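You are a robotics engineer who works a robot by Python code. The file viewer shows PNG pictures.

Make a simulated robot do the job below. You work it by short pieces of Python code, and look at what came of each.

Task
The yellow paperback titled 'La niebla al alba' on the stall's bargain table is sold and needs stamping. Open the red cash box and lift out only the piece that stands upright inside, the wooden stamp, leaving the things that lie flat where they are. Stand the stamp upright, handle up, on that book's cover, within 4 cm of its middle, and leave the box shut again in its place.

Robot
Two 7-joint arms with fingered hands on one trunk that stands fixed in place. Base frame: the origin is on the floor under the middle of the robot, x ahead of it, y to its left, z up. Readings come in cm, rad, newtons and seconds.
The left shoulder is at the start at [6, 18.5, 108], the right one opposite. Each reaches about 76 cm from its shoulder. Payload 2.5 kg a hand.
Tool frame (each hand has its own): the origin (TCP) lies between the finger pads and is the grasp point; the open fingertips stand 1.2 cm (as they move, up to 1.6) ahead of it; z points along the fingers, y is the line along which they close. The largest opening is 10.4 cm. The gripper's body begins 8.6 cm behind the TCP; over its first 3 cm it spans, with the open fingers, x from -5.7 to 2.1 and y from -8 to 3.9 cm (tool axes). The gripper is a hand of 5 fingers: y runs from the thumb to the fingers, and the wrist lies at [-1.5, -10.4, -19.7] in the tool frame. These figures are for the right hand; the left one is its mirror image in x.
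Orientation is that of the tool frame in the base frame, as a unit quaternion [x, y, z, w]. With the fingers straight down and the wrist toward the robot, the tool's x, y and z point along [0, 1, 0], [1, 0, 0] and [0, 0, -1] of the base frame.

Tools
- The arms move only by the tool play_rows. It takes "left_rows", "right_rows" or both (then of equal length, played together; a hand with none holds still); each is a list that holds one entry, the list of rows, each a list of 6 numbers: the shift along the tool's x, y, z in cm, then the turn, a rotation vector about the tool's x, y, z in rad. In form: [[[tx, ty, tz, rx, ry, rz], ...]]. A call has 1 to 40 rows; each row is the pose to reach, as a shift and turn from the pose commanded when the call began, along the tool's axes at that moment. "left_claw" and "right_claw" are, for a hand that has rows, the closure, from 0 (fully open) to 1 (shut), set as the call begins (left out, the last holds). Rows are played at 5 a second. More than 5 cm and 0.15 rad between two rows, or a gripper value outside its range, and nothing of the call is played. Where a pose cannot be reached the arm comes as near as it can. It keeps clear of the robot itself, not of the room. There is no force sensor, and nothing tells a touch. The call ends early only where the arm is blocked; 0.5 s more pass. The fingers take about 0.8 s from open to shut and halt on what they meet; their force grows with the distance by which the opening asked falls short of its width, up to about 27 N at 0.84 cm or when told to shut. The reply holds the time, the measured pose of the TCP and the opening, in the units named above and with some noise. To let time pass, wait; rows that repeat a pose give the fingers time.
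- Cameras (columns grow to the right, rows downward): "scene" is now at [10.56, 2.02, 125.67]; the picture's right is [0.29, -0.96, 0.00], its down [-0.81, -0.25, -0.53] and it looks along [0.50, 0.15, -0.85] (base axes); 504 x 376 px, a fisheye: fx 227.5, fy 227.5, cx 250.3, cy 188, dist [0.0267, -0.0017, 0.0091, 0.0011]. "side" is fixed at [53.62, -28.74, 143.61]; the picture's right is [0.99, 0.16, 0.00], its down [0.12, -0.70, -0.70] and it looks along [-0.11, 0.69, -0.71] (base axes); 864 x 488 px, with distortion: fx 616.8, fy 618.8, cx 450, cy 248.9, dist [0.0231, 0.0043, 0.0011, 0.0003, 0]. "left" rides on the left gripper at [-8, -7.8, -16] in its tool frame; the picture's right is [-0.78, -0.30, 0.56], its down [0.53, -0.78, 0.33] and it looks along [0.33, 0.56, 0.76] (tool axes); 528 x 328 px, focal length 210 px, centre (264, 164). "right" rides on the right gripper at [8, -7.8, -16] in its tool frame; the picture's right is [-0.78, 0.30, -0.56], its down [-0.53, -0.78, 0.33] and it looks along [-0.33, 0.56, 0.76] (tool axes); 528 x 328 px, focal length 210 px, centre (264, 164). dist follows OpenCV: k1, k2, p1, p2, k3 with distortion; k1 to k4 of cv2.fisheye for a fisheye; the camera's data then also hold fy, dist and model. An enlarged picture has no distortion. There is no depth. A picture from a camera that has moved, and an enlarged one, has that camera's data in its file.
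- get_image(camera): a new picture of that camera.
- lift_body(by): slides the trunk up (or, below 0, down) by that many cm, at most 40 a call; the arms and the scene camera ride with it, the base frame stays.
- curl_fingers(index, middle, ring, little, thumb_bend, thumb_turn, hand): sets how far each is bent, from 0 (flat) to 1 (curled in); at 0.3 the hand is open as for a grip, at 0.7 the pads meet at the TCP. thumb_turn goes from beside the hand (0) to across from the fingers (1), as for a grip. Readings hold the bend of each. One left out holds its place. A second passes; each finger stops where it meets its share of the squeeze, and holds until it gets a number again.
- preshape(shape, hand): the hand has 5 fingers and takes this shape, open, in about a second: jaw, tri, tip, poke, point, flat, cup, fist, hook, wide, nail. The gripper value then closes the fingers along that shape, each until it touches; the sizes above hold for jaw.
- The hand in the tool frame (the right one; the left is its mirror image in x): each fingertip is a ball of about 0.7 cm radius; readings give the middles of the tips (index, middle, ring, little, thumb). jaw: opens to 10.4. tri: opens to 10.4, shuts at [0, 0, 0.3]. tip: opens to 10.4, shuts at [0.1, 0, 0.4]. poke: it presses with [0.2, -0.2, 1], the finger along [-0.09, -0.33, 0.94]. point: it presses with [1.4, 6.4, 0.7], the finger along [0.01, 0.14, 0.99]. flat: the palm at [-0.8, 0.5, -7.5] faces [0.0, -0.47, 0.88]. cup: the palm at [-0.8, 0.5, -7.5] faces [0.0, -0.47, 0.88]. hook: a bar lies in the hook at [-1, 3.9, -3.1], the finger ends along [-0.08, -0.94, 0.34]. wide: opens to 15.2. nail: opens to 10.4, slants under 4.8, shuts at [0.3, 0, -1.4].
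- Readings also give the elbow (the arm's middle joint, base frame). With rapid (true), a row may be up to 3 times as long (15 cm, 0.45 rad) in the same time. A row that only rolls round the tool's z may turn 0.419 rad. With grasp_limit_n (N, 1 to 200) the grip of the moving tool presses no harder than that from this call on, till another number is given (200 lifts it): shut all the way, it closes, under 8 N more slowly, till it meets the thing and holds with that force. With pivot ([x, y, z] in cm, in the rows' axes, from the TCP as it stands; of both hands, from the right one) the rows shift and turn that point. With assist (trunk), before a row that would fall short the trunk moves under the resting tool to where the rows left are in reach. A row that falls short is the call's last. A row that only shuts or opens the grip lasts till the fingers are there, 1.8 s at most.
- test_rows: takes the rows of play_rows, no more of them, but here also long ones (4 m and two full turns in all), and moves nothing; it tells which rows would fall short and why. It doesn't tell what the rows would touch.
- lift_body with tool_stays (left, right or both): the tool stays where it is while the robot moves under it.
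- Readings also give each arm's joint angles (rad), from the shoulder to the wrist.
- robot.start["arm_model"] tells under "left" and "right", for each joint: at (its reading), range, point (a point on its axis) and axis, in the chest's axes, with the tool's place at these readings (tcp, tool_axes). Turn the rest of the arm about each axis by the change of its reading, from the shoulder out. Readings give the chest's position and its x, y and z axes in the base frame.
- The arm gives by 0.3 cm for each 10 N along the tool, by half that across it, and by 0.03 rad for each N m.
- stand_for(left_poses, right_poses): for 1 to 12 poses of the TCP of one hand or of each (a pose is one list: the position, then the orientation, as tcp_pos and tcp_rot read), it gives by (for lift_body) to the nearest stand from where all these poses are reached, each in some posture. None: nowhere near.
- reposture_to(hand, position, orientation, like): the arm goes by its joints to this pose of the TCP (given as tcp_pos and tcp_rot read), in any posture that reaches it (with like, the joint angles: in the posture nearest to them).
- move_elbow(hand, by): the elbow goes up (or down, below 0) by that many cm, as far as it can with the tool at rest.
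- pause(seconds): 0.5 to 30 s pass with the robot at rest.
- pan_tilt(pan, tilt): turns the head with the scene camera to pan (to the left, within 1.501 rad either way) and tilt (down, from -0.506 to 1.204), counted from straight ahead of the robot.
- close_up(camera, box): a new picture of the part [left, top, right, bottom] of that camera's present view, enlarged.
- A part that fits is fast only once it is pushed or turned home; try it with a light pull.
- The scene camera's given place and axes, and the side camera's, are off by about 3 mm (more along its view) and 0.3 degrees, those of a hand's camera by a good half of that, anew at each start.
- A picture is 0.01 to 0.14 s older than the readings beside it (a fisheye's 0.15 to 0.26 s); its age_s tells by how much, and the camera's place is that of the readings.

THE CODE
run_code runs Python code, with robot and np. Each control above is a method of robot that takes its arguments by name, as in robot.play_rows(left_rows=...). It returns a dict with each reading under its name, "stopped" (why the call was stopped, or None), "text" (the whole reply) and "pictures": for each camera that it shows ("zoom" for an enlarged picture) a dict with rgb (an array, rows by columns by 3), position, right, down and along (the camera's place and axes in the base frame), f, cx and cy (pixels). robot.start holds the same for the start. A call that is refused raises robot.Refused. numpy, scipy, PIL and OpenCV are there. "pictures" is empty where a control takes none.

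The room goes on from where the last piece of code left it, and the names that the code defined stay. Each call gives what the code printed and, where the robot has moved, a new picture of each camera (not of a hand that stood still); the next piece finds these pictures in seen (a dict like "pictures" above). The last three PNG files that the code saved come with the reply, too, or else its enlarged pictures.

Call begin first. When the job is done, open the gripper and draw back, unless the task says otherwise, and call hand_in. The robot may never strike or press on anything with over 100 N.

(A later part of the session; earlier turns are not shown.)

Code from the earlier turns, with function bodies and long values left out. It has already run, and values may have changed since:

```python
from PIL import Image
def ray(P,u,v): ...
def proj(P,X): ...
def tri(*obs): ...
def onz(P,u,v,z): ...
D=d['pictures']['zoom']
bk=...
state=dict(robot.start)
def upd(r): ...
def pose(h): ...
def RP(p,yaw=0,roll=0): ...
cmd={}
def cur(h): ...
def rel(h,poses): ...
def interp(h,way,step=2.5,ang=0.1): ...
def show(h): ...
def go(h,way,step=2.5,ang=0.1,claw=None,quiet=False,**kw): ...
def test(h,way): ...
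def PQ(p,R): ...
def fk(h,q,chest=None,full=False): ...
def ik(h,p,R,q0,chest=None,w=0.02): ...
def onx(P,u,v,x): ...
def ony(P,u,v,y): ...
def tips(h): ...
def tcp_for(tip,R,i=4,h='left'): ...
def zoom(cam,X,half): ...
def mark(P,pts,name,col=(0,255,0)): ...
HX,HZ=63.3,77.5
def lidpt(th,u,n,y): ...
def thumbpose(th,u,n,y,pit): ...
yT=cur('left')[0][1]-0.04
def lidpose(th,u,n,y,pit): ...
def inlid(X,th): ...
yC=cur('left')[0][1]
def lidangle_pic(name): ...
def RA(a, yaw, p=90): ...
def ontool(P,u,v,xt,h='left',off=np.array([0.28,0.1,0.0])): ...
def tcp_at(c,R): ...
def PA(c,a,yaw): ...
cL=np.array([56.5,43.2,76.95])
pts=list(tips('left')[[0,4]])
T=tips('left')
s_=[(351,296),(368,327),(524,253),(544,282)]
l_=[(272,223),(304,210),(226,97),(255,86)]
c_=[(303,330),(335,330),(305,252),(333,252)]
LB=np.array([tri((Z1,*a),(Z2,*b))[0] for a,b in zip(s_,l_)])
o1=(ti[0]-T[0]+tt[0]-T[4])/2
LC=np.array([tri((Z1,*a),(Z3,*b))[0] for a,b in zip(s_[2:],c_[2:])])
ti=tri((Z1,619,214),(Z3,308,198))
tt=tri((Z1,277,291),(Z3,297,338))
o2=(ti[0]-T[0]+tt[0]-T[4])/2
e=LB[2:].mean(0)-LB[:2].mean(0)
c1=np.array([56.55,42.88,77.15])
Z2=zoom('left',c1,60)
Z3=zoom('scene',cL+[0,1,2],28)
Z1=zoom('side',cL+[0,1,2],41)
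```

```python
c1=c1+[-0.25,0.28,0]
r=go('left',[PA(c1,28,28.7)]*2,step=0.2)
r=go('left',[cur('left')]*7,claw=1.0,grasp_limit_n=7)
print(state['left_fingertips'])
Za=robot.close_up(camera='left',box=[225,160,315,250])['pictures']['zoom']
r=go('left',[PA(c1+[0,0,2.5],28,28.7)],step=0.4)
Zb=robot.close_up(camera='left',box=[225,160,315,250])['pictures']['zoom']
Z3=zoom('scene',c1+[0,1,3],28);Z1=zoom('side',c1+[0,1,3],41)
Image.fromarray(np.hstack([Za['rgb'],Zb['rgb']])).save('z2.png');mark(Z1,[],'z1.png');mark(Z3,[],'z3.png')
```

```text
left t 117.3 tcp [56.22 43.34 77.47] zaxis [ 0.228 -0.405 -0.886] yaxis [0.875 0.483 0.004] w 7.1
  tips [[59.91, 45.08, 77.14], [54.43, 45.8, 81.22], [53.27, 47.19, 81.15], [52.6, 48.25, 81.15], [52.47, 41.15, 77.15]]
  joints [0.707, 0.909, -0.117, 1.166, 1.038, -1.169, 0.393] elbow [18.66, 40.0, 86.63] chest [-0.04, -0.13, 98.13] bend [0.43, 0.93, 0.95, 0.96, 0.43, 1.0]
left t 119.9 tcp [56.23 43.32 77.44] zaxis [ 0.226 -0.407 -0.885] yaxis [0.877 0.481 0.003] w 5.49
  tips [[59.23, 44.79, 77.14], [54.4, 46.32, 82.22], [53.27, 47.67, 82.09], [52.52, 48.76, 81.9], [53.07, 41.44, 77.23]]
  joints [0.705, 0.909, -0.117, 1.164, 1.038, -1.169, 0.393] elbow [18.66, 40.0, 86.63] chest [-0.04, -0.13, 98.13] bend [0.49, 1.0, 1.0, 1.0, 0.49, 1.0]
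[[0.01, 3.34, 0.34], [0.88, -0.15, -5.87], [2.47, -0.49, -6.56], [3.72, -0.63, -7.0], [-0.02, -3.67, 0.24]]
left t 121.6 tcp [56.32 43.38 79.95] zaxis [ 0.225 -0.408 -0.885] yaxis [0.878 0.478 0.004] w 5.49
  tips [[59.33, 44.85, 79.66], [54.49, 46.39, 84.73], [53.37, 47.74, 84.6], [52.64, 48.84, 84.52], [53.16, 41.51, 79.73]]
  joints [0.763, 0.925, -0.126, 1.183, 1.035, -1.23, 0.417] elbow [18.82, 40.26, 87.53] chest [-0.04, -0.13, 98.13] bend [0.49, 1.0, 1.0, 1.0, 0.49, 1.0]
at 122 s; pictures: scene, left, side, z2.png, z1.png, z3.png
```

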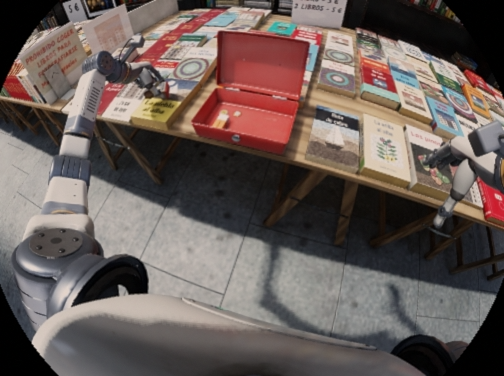

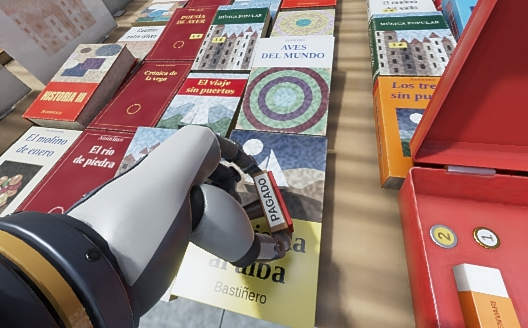

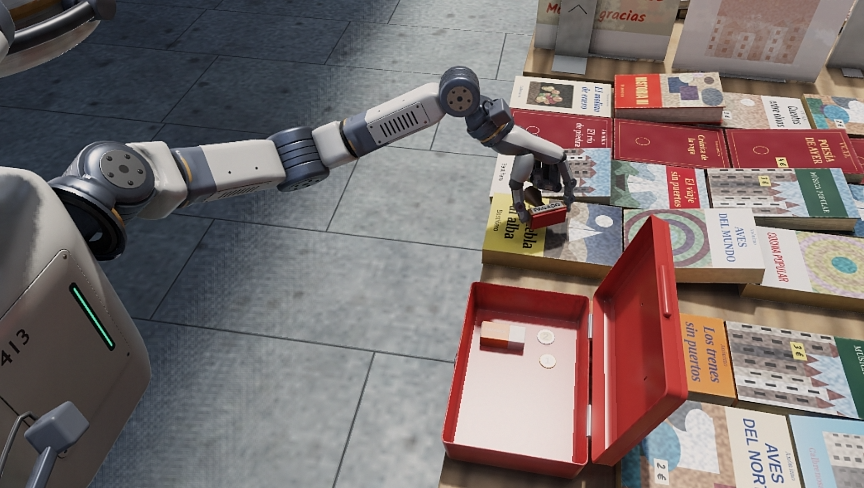

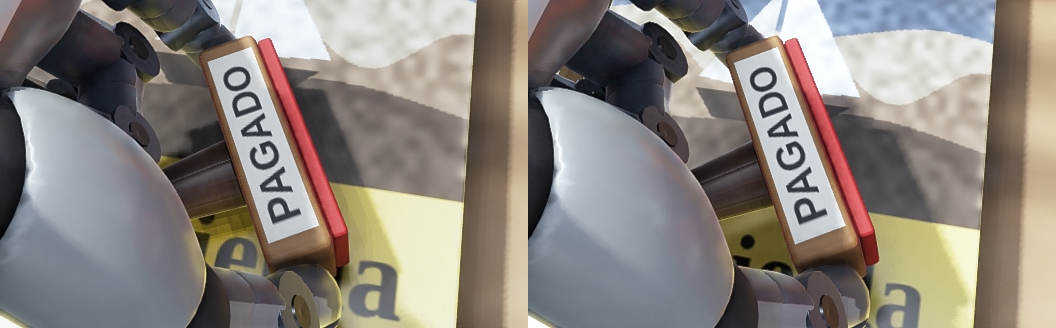

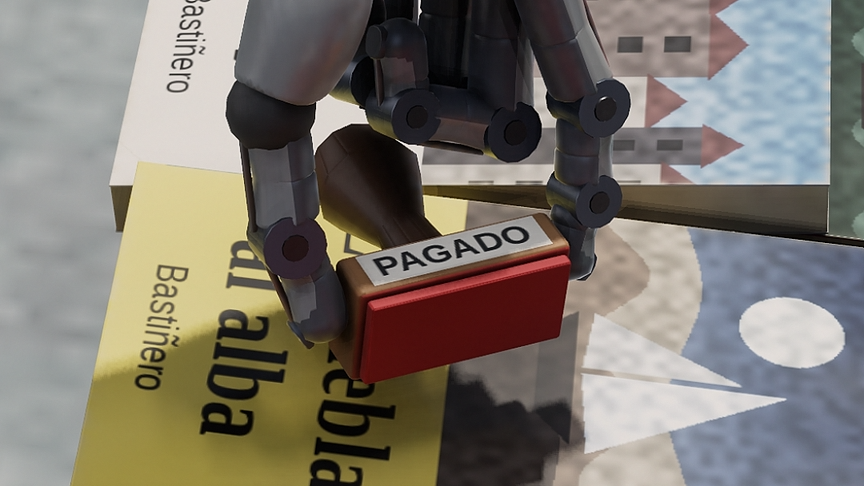

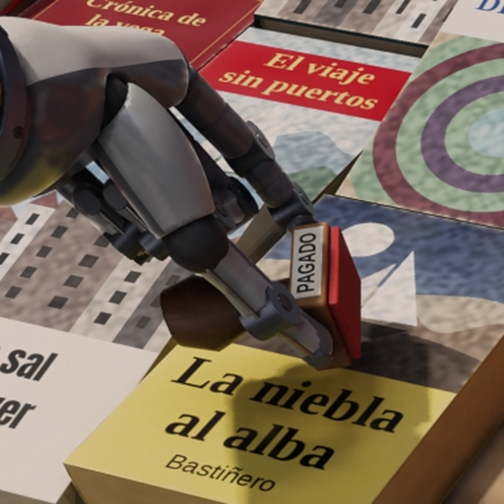

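```python
cF=np.array([58.15,44.7,76.7])
def roll(s): return PA((c1+[0,0,2.5])*(1-s)+(cF+[0,0,2.2])*s,28-90*s,28.7-63.7*s)
r=go('left',[roll(s) for s in np.linspace(0,0.55,7)[1:]],step=0.6,ang=0.045)
print(state['left_fingertips'])
if state['left_width']>5.2:
    r=go('left',[roll(s) for s in np.linspace(0.55,1,6)[1:]],step=0.6,ang=0.045)
Zc=robot.close_up(camera='left',box=[225,160,315,250])['pictures']['zoom']
Z3=zoom('scene',cF+[0,0,4],28);Z1=zoom('side',cF+[0,0,4],41)
Image.fromarray(np.hstack([Zb['rgb'],Zc['rgb']])).save('z2.png');mark(Z1,[],'z1.png');mark(Z3,[],'z3.png')
```

```text
left t 126.7 tcp [57.4  43.88 79.57] zaxis [ 0.046  0.367 -0.929] yaxis [ 0.993 -0.114  0.004] w 5.46
  tips [[60.73, 43.63, 79.27], [57.07, 42.55, 85.35], [56.87, 43.81, 86.58], [56.86, 44.73, 87.52], [53.79, 44.49, 79.29]]
  joints [0.984, 0.892, -0.52, 1.253, 0.738, -1.269, -0.195] elbow [21.57, 39.16, 89.52] chest [-0.04, -0.13, 98.13] bend [0.49, 1.0, 1.0, 1.0, 0.49, 1.0]
[[0.01, 3.34, 0.34], [0.88, -0.15, -5.87], [2.47, -0.49, -6.56], [3.67, -0.6, -7.1], [0.08, -3.66, 0.32]]
left t 131.1 tcp [58.06 44.35 79.03] zaxis [ 0.505  0.725 -0.469] yaxis [ 0.819 -0.574 -0.006] w 5.47
  tips [[60.97, 42.68, 78.86], [55.21, 40.52, 82.56], [55.02, 40.82, 84.29], [54.99, 40.95, 85.6], [55.18, 46.54, 78.81]]
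  joints [0.599, 1.129, -0.595, 1.623, 0.37, -0.7, -0.333] elbow [14.64, 42.46, 88.69] chest [-0.03, -0.13, 98.13] bend [0.49, 1.0, 1.0, 1.0, 0.5, 1.0]
at 131 s; pictures: scene, left, side, z2.png, z1.png, z3.png
```

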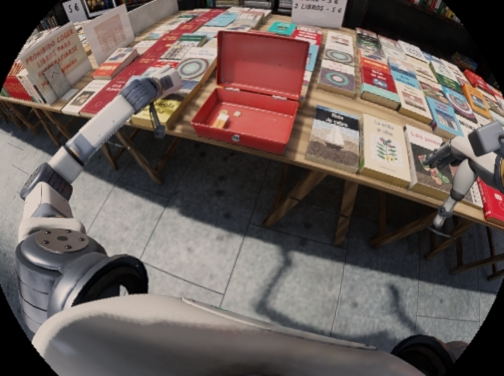

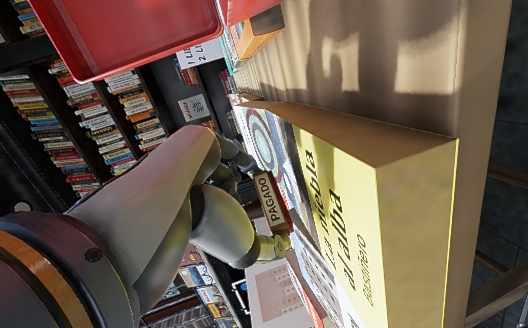

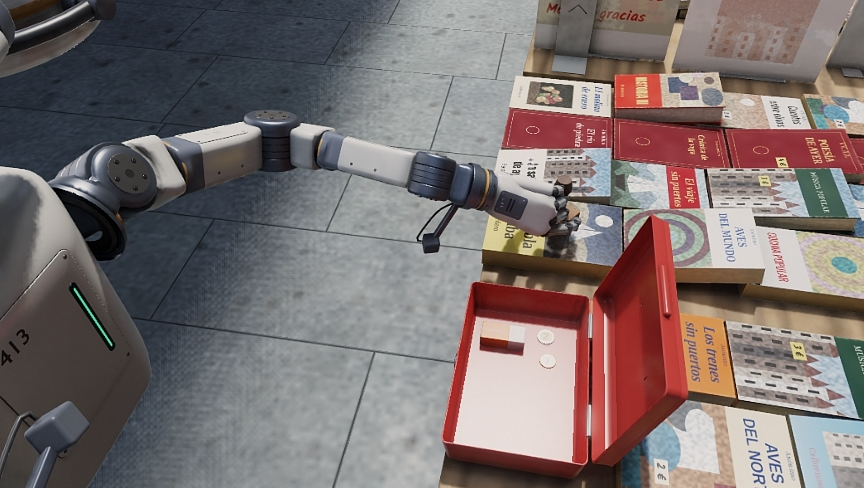

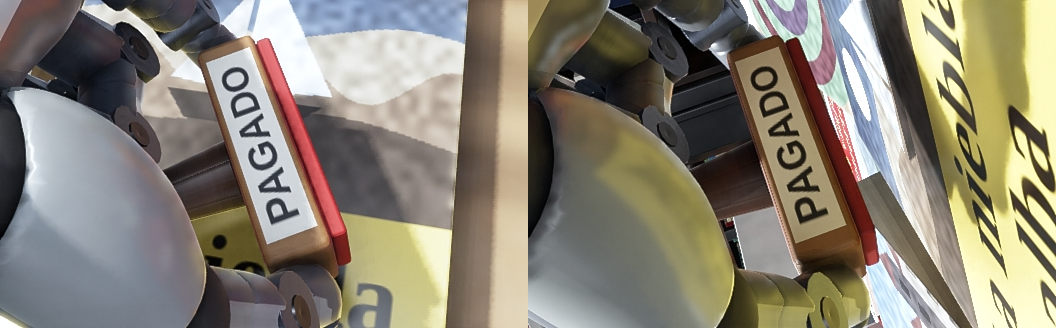

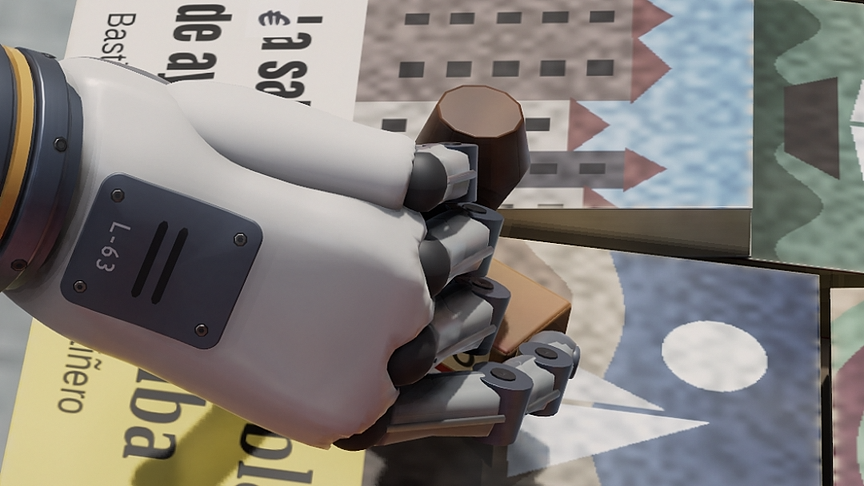

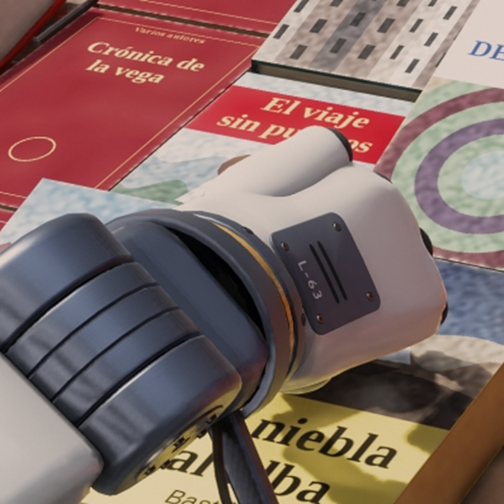

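```python
ims=[]
for z in (77.4,77.0,76.8):
    r=go('left',[PA([58.2,44.8,z],-62,-35)],step=0.3)
    ims.append(robot.close_up(camera='left',box=[240,160,330,250])['pictures']['zoom']['rgb'])
Image.fromarray(np.hstack(ims)).save('z2.png')
```

```text
left t 132.6 tcp [58.1  44.5  77.58] zaxis [ 0.505  0.724 -0.47 ] yaxis [ 0.819 -0.574 -0.004] w 5.47
  tips [[61.01, 42.83, 77.42], [55.25, 40.67, 81.12], [55.06, 40.98, 82.85], [55.02, 41.11, 84.16], [55.22, 46.69, 77.35]]
  joints [0.569, 1.11, -0.592, 1.599, 0.328, -0.668, -0.311] elbow [14.31, 42.27, 88.05] chest [-0.04, -0.13, 98.13] bend [0.49, 1.0, 1.0, 1.0, 0.5, 1.0]
left t 133.3 tcp [58.04 44.62 77.08] zaxis [ 0.507  0.723 -0.469] yaxis [ 0.817 -0.576 -0.005] w 5.47
  tips [[60.94, 42.94, 76.91], [55.18, 40.8, 80.61], [54.99, 41.1, 82.34], [54.96, 41.23, 83.66], [55.17, 46.82, 76.85]]
  joints [0.559, 1.105, -0.592, 1.592, 0.316, -0.66, -0.304] elbow [14.04, 41.77, 88.07] chest [-0.03, -0.13, 98.13] bend [0.49, 1.0, 1.0, 1.0, 0.5, 1.0]
left t 133.7 tcp [58.16 44.71 76.82] zaxis [ 0.506  0.724 -0.468] yaxis [ 0.818 -0.576 -0.007] w 5.47
  tips [[61.07, 43.04, 76.65], [55.31, 40.88, 80.35], [55.12, 41.18, 82.08], [55.09, 41.31, 83.39], [55.29, 46.9, 76.6]]
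  joints [0.557, 1.103, -0.592, 1.59, 0.312, -0.656, -0.302] elbow [14.38, 41.98, 87.72] chest [-0.04, -0.13, 98.13] bend [0.49, 1.0, 1.0, 1.0, 0.5, 1.0]
at 134 s; pictures: scene, left, side, z2.png
```

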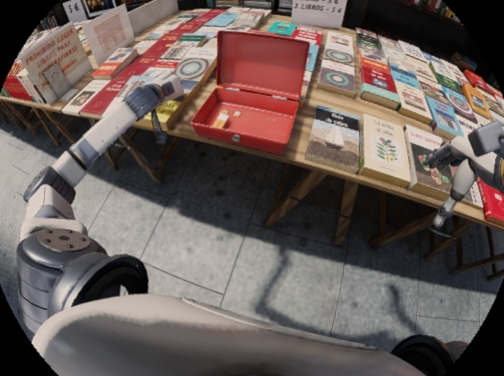

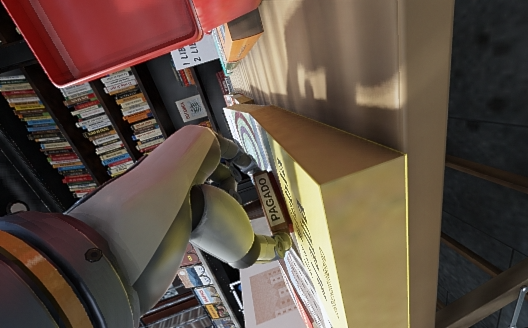

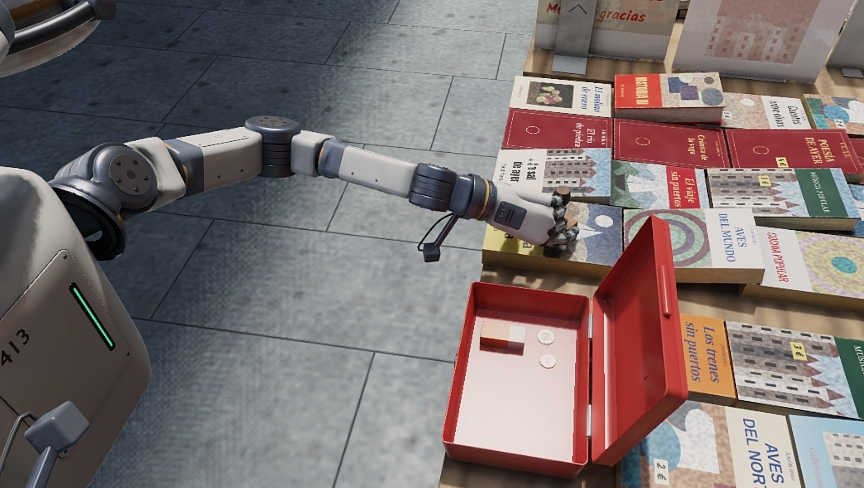

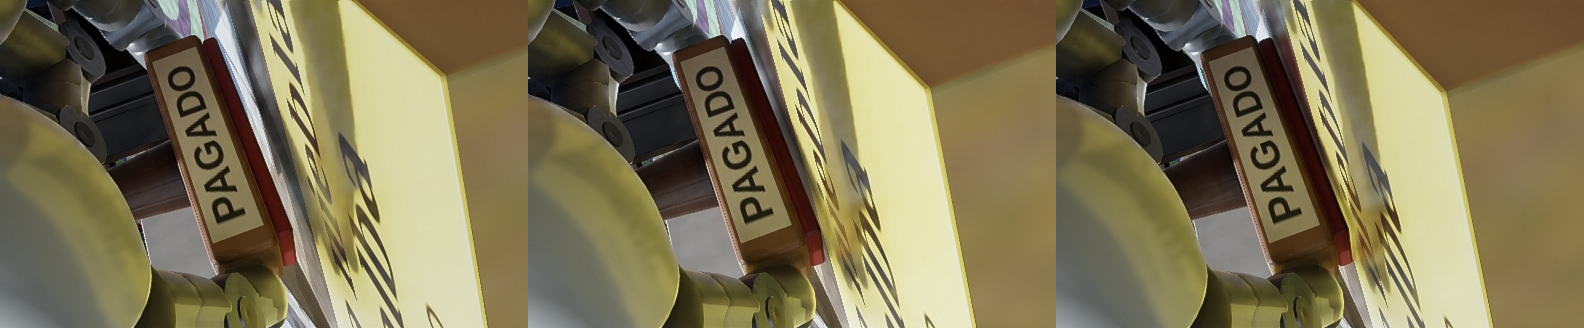

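```python
r=go('left',[PA([58.2,44.8,76.66],-62,-35)]*2,step=0.3)
ims=[robot.close_up(camera='left',box=[240,160,330,250])['pictures']['zoom']['rgb']]
r=go('left',[cur('left')]*5,claw=0.33)
ims.append(robot.close_up(camera='left',box=[240,160,330,250])['pictures']['zoom']['rgb'])
r=go('left',[cur('left')]*4,claw=0.2)
ims.append(robot.close_up(camera='left',box=[240,160,330,250])['pictures']['zoom']['rgb'])
Image.fromarray(np.hstack(ims)).save('z2.png')
Z1=zoom('side',cF+[0,0,3],41);mark(Z1,[],'z1.png')
```

```text
left t 134.2 tcp [58.1  44.68 76.81] zaxis [ 0.507  0.724 -0.468] yaxis [ 0.818 -0.575 -0.004] w 5.45
  tips [[61.01, 43.01, 76.65], [55.24, 40.85, 80.34], [55.04, 41.16, 82.07], [55.01, 41.29, 83.38], [55.31, 46.93, 76.65]]
  joints [0.553, 1.101, -0.59, 1.588, 0.309, -0.654, -0.298] elbow [14.44, 42.11, 87.34] chest [-0.04, -0.13, 98.13] bend [0.49, 1.0, 1.0, 1.0, 0.5, 1.0]
left t 136.0 tcp [57.99 44.65 76.71] zaxis [ 0.507  0.724 -0.468] yaxis [ 0.818 -0.575 -0.004] w 6.85
  tips [[61.63, 42.46, 76.42], [55.57, 41.75, 79.71], [55.33, 41.97, 81.56], [55.21, 41.99, 82.81], [54.67, 47.25, 76.58]]
  joints [0.553, 1.1, -0.59, 1.588, 0.309, -0.654, -0.298] elbow [14.44, 42.11, 87.34] chest [-0.04, -0.13, 98.13] bend [0.43, 0.93, 0.95, 0.96, 0.44, 1.0]
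left t 137.4 tcp [57.99 44.65 76.71] zaxis [ 0.506  0.724 -0.468] yaxis [ 0.818 -0.576 -0.007] w 8.2
  tips [[62.21, 42.18, 76.48], [55.58, 41.75, 79.71], [55.31, 42.05, 81.54], [55.23, 41.98, 82.81], [53.97, 47.7, 76.57]]
  joints [0.553, 1.101, -0.59, 1.588, 0.309, -0.654, -0.298] elbow [14.44, 42.11, 87.34] chest [-0.04, -0.13, 98.13] bend [0.37, 0.93, 0.95, 0.96, 0.39, 0.98]
at 137 s; pictures: scene, left, side, z2.png, z1.png
```

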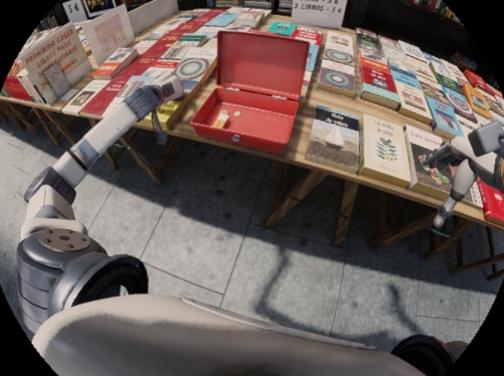

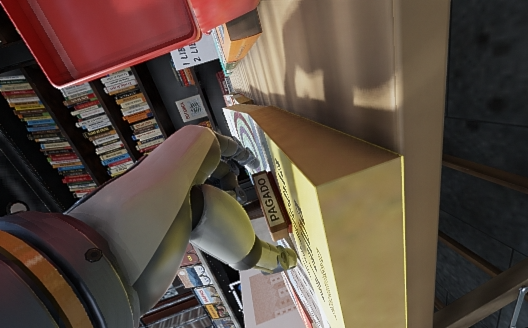

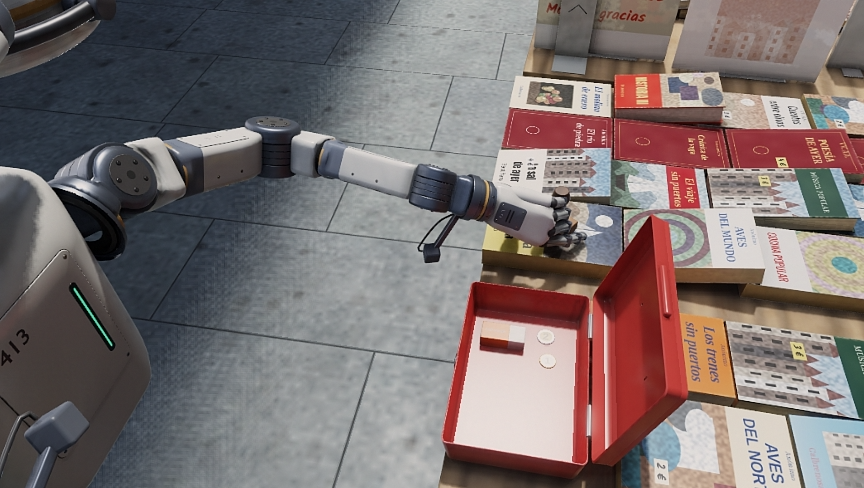

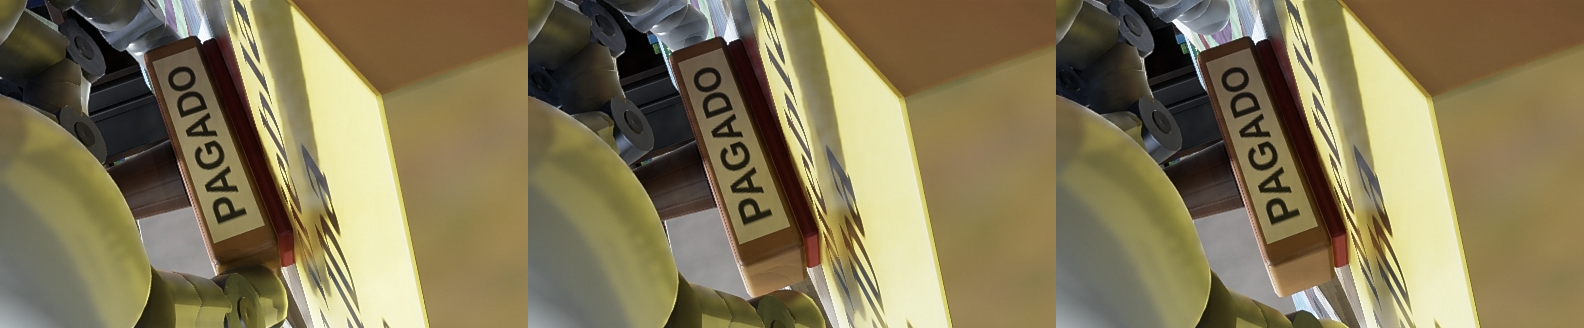

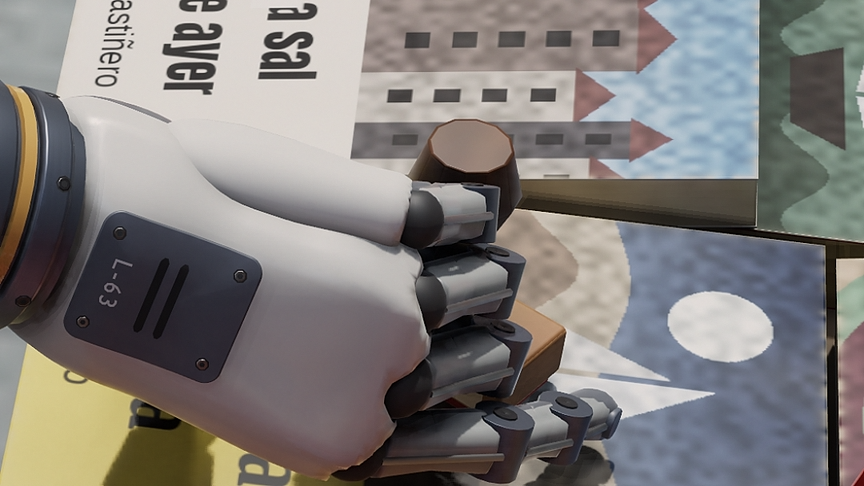

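```python
p,R=cur('left');zb=R.apply([0,0,-1])
r=go('left',[(p+zb*3+[0,0,0.2],R)],step=0.5,quiet=True)
way=[(p+zb*7+[0,0,1],R),(p+zb*8+[0,0,8],R),([50,33,94],RP(75,-10))]
test('left',way)
r=go('left',way,step=1.2,ang=0.08)
Z1=zoom('side',cF+[0,0,2],41);Z3=zoom('scene',cF+[0,0,2],30);Z2=zoom('left',cF+[0,0,2],60)
```

```text
every row is in reach
left fingertips at the last pose, as now bent (base frame): [[54.8, 32.2, 94.8], [48.6, 34.2, 98.3], [48.4, 35.8, 99.0], [48.3, 37.0, 99.7], [45.3, 33.9, 92.3]]
left t 144.9 tcp [50.05 33.15 94.07] zaxis [ 0.258 -0.045 -0.965] yaxis [ 0.95  -0.167  0.262] w 8.2
  tips [[54.8, 32.33, 94.91], [48.68, 34.29, 98.55], [48.38, 36.02, 99.19], [48.36, 37.12, 99.85], [45.31, 33.91, 92.52]]
  joints [0.944, 1.101, -0.223, 1.758, 1.21, -1.466, 0.147] elbow [17.26, 42.25, 91.93] chest [0.01, -0.02, 97.88] bend [0.38, 0.93, 0.95, 0.96, 0.39, 0.98]
at 145 s; pictures: scene, left, side, 277_zoom.png, 279_zoom.png, 281_zoom.png
```

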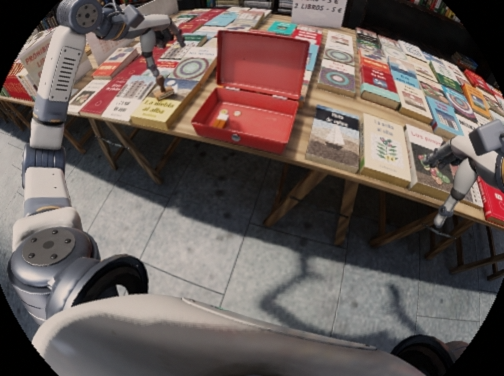

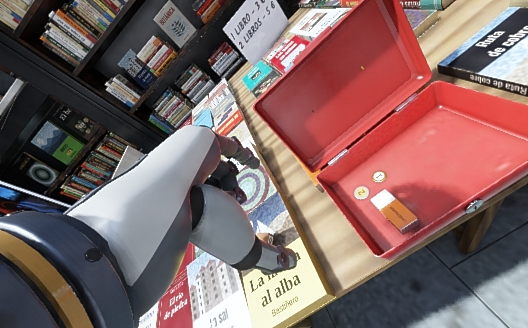

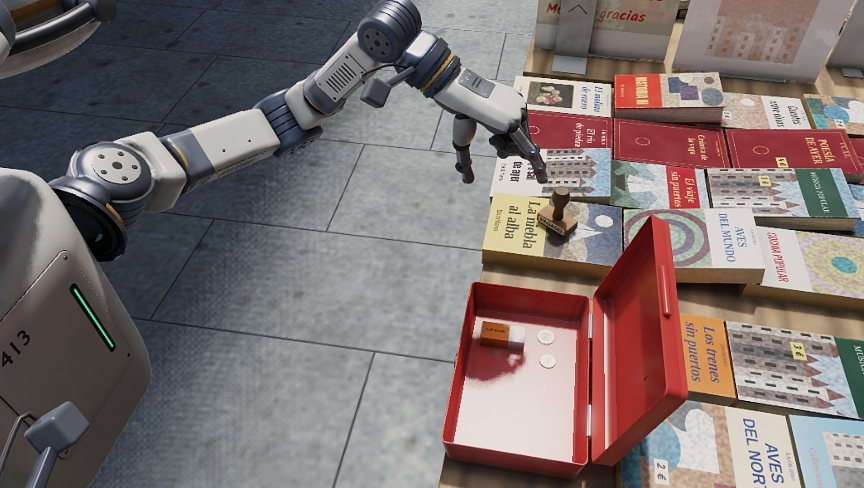

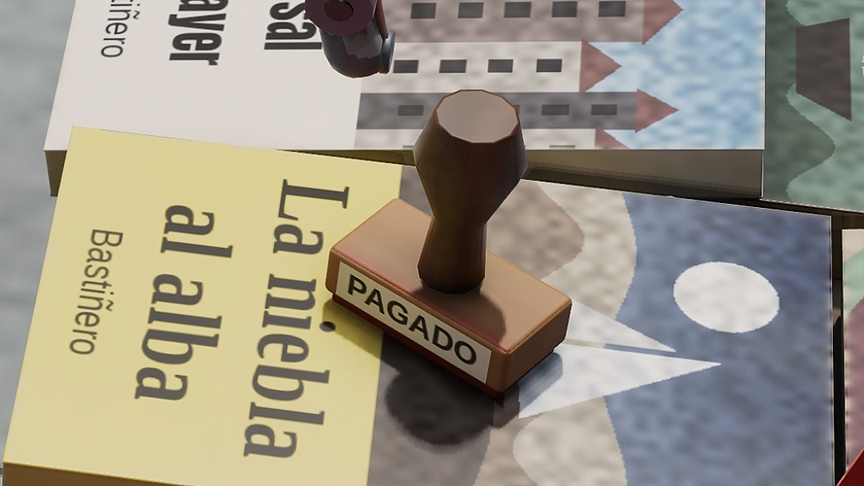

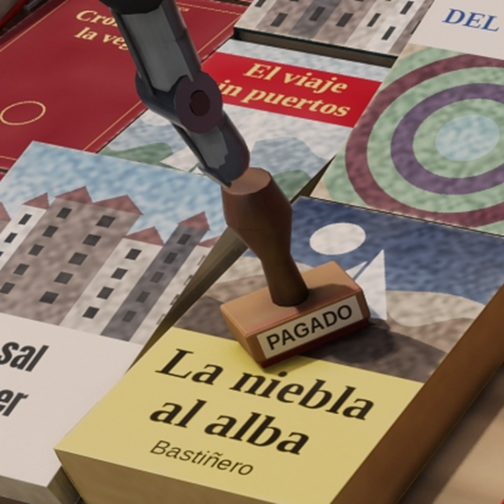

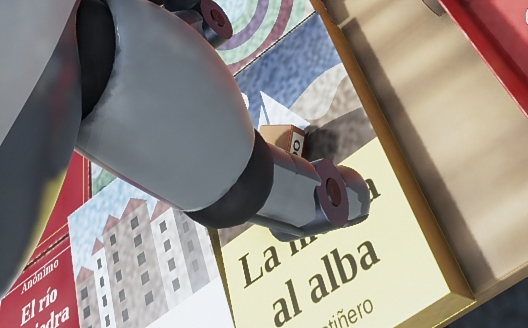

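```python
cs=np.mean([onz(Z1,*q,77.4) for q in [(397,198),(571,299),(507,354),(330,250)]],0);print('stamp base middle',cs,'book middle',np.mean([q[0] for q in bk],0))
r=upd(robot.lift_body(by=10,tool_stays='left'));cmd.clear();print(r['stopped'])
r=upd(robot.preshape(shape='jaw',hand='left'))
r=go('left',[cur('left')]*5,claw=0.5,grasp_limit_n=200)
way=[([58,22,98.5],RP(80)),([68.7,yC,97.5],RP(78))]
rt=test('left',way+[([68.9,yC,93.5],RP(81)),lidpose(107,14.2,1.7,yC,85)])
if 'every row' in rt['text']:
    r=go('left',way,step=1.5)
    Z1=zoom('side',[69,19,95],60);mark(Z1,tips('left'),'z1.png')
```

```text
stamp base middle [58.66 45.1  77.4 ] book middle [58.4625 44.9125 75.3725]
None
left t 149.8 tcp [50.03 33.02 94.01] zaxis [ 0.258 -0.042 -0.965] yaxis [ 0.95  -0.169  0.261] w 5.27
  tips [[53.18, 31.85, 94.49], [53.45, 33.56, 94.5], [53.73, 35.17, 94.89], [53.72, 36.77, 96.16], [46.86, 33.57, 92.82]]
  joints [0.459, 1.166, -0.093, 1.864, 1.161, -1.141, 0.164] elbow [12.39, 43.3, 99.13] chest [-0.02, -0.03, 107.63] bend [0.5, 0.5, 0.5, 0.5, 0.5, 1.0]
every row is in reach
left fingertips at the last pose, as now bent (base frame): [[72.3, 18.7, 90.4], [72.3, 20.4, 90.4], [72.4, 22.0, 90.8], [72.4, 23.5, 92.0], [65.6, 19.3, 90.0]]
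left t 153.9 tcp [68.63 19.14 97.52] zaxis [ 0.201  0.004 -0.98 ] yaxis [ 0.98  -0.005  0.201] w 5.27
  tips [[71.96, 18.53, 97.79], [71.94, 20.26, 97.81], [71.95, 21.88, 98.2], [71.75, 23.46, 99.48], [65.34, 19.14, 96.53]]
  joints [1.351, 0.347, -0.658, 0.948, 0.595, -1.243, 0.281] elbow [31.68, 26.23, 103.52] chest [-0.03, -0.03, 107.63] bend [0.5, 0.5, 0.5, 0.5, 0.5, 1.0]
at 154 s; pictures: scene, right, left, side, z1.png
```

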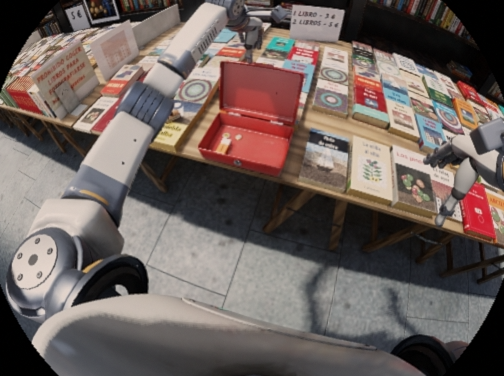

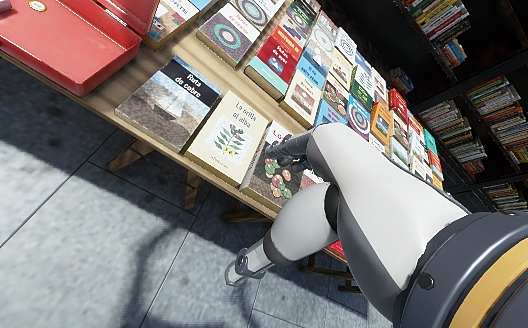

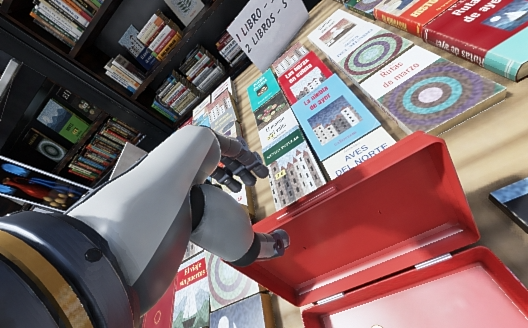

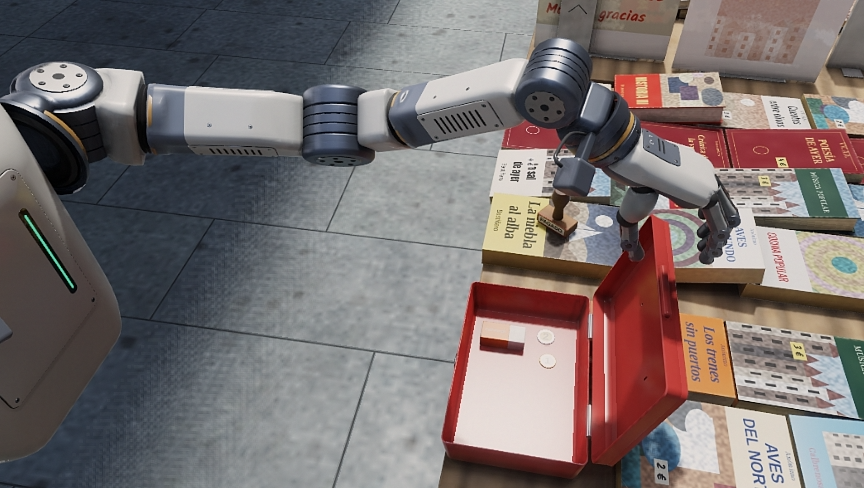

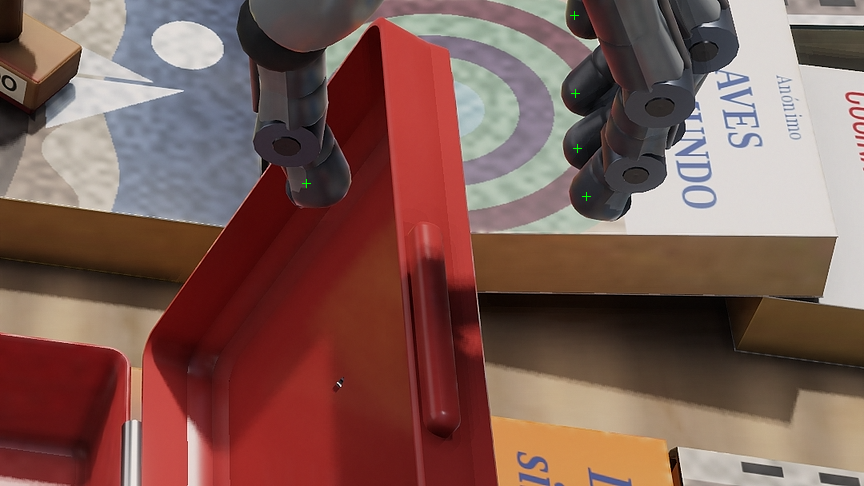

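```python
r=go('left',[([68.9,yC,93.5],RP(81)),lidpose(107,14.2,1.7,yC,85)],step=0.8)
r=go('left',[cur('left')]*4,claw=0.58,quiet=True)
way=[lidpose(t,14.2,1.7,yC,pp) for t,pp in((103,85),(98,86),(92,87),(86,88),(82,88),(78,88))]+[lidpose(74,14.4,1.8,yC,88),lidpose(70,14.7,1.85,yC,86),lidpose(66,15.0,1.9,yC,83)]
r=go('left',way,step=0.4)
print(state['left_fingertips'])
Z1=zoom('side',tips('left')[4],70);Z2=zoom('left',tips('left')[4],90)
mark(Z1,tips('left'),'z1.png');mark(Z2,tips('left'),'z2.png')
```

```text
left t 156.4 tcp [68.87 19.25 90.5 ] zaxis [ 0.09  -0.003 -0.996] yaxis [ 0.996 -0.004  0.09 ] w 5.27
  tips [[72.21, 18.64, 90.4], [72.19, 20.37, 90.41], [72.25, 22.0, 90.79], [72.19, 23.58, 92.07], [65.49, 19.24, 89.88]]
  joints [1.321, 0.276, -0.667, 0.735, 0.607, -1.161, 0.213] elbow [31.72, 24.69, 102.76] chest [-0.02, -0.03, 107.63] bend [0.5, 0.5, 0.5, 0.5, 0.5, 1.0]
left t 164.0 tcp [58.74 19.33 91.88] zaxis [ 0.117  0.007 -0.993] yaxis [0.993 0.002 0.117] w 4.44
  tips [[61.67, 18.69, 91.78], [61.72, 20.49, 91.98], [61.56, 22.07, 92.18], [61.74, 23.58, 93.45], [55.82, 19.28, 91.19]]
  joints [1.018, 0.576, -0.614, 1.571, 0.613, -1.477, 0.506] elbow [26.72, 32.38, 97.31] chest [0.06, -0.03, 108.24] bend [0.53, 0.53, 0.53, 0.53, 0.52, 1.0]
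[[-0.65, 2.9, 0.44], [1.15, 2.97, 0.26], [2.73, 2.84, 0.05], [4.25, 3.17, -1.18], [-0.05, -2.98, 0.34]]
at 164 s; pictures: scene, left, side, z1.png, z2.png
```

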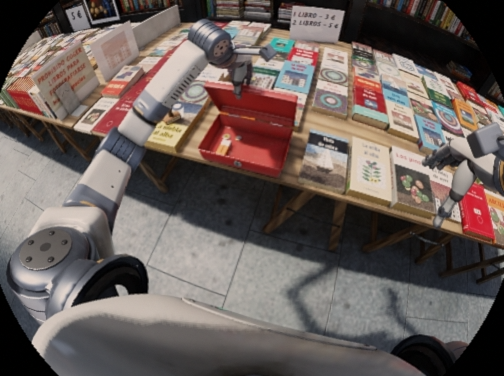

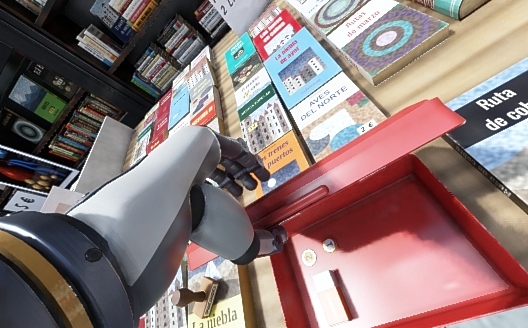

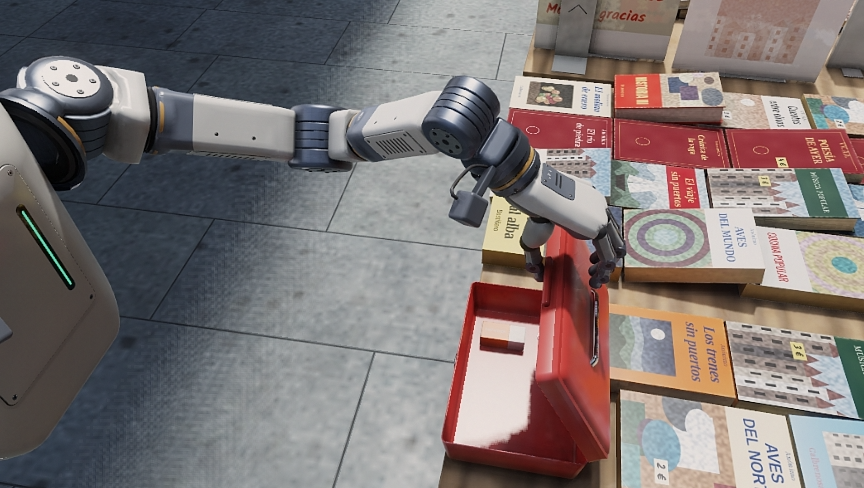

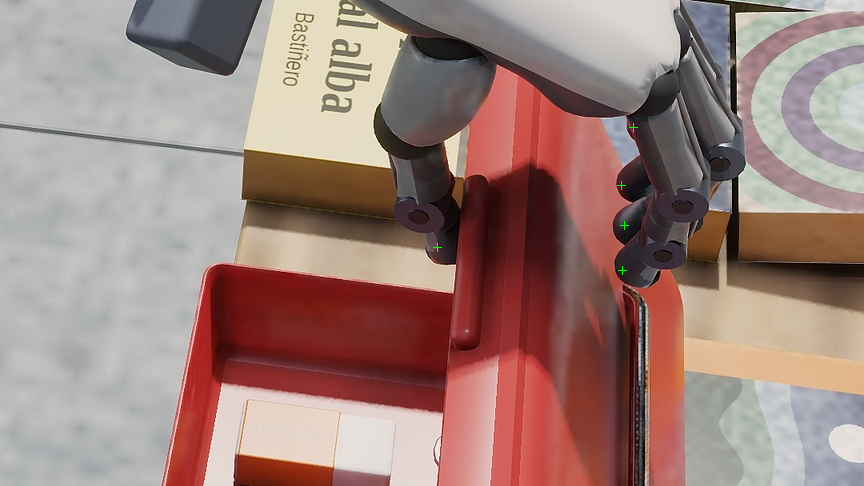

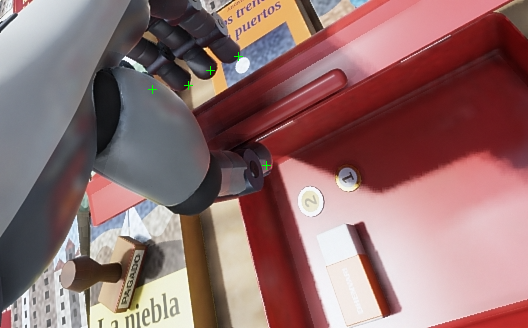

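```python
TH=np.array(state['left_fingertips'][4])
p,R=cur('left');t=p+R.apply(TH);rr=np.hypot(t[2]-HZ,HX-t[0]);th0=np.degrees(np.arctan2(t[2]-HZ,HX-t[0]))+2.2;print(th0,rr)
ths=np.linspace(th0,14,24)[1:]
way=[thumbpose(th,np.interp(th,[14,30,50,th0],[16.85,16.7,16.6,rr]),-0.6,yT,np.interp(th,[14,40,th0],[23,54,83])) for th in ths]
rt=test('left',way+[thumbpose(0,17.2,-0.9,yT,15)])
if 'every row' in rt['text']:
    r=go('left',way,step=0.6,ang=0.05)
    print(state['left_fingertips'])
    Z1=zoom('side',[48,19,80],50);Z2=zoom('left',tips('left')[4],60)
    mark(Z1,tips('left'),'z1.png');mark(Z2,tips('left'),'z2.png')
```

```text
64.33901196763625 15.581488458820699
every row is in reach
left fingertips at the last pose, as now bent (base frame): [[47.6, 18.8, 82.3], [47.6, 20.5, 82.3], [47.3, 22.1, 82.4], [46.1, 23.6, 82.9], [45.9, 19.4, 76.6]]
left t 174.0 tcp [47.67 19.38 83.89] zaxis [ 0.92  -0.001 -0.393] yaxis [0.393 0.001 0.92 ] w 4.43
  tips [[49.21, 18.73, 86.38], [49.08, 20.53, 86.52], [48.83, 22.11, 86.48], [47.83, 23.63, 87.26], [46.67, 19.44, 80.97]]
  joints [-0.279, 0.473, -0.258, 1.981, -1.785, -0.468, 2.098] elbow [1.19, 30.39, 84.2] chest [-0.02, -0.12, 108.03] bend [0.53, 0.53, 0.53, 0.53, 0.53, 1.0]
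[[-0.65, 2.9, 0.44], [1.15, 2.97, 0.26], [2.73, 2.84, 0.05], [4.25, 3.17, -1.18], [0.06, -3.08, 0.23]]
at 174 s; pictures: scene, left, side, z1.png, z2.png
```

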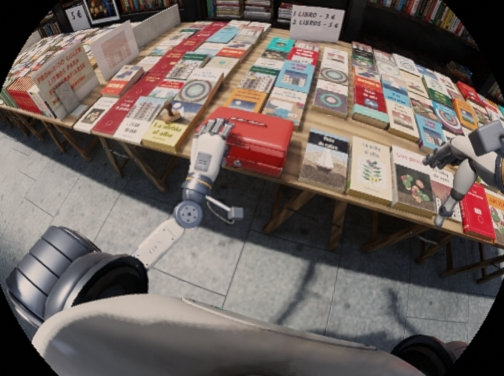

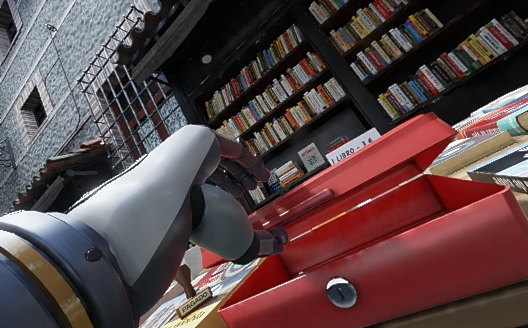

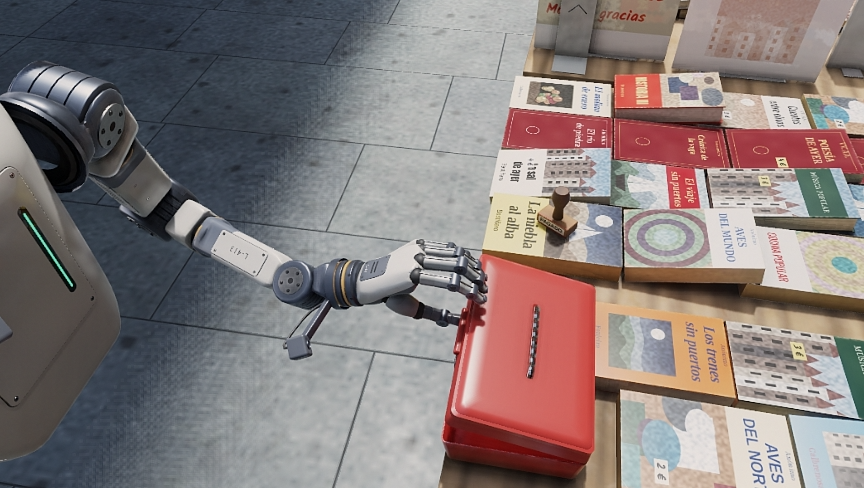

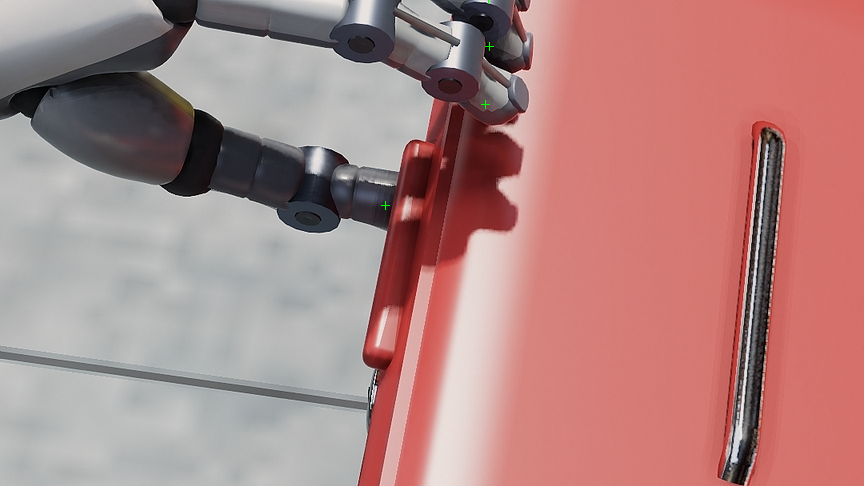

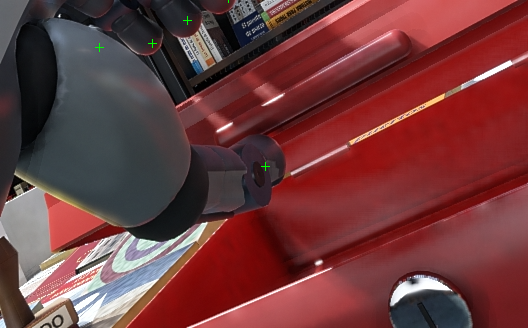

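```python
way=[thumbpose(th,np.interp(th,[0,4,14],[17.08,17.05,16.85]),-0.5,yT,15+th*8/14) for th in np.linspace(14,0,12)[1:]]
r=go('left',way,step=0.35)
p,R=cur('left')
r=go('left',[(p+[-0.15,0,-0.4],R),(p+[-4,0,-0.4],R)],step=0.5)
Z2=robot.close_up(camera='left',box=[230,110,528,310])['pictures']['zoom']
Z1=robot.close_up(camera='side',box=[420,250,640,488])['pictures']['zoom']
Image.fromarray(np.vstack([D['rgb'],Z1['rgb']])).save('z1.png');mark(Z2,[],'z2.png')
```

```text
left t 178.7 tcp [46.25 19.44 80.17] zaxis [ 0.965 -0.001 -0.261] yaxis [0.261 0.003 0.965] w 4.14
  tips [[47.43, 18.8, 82.86], [47.28, 20.6, 82.97], [47.04, 22.18, 82.89], [45.94, 23.7, 83.52], [45.8, 19.41, 77.8]]
  joints [-0.206, 0.552, -0.471, 1.714, -2.108, -0.836, 2.478] elbow [3.03, 31.62, 84.63] chest [-0.06, -0.14, 108.04] bend [0.53, 0.53, 0.53, 0.53, 0.56, 1.0]
left t 181.0 tcp [42.52 19.53 79.63] zaxis [ 0.965 -0.002 -0.262] yaxis [ 0.262 -0.     0.965] w 4.36
  tips [[43.7, 18.88, 82.31], [43.55, 20.68, 82.43], [43.32, 22.26, 82.36], [42.22, 23.78, 83.0], [42.14, 19.49, 76.62]]
  joints [-0.333, 0.579, -0.468, 1.775, -2.149, -0.911, 2.487] elbow [-0.02, 32.35, 85.37] chest [0.05, -0.04, 107.96] bend [0.53, 0.53, 0.53, 0.53, 0.55, 1.0]
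at 181 s; pictures: scene, left, side, z1.png, z2.png
```

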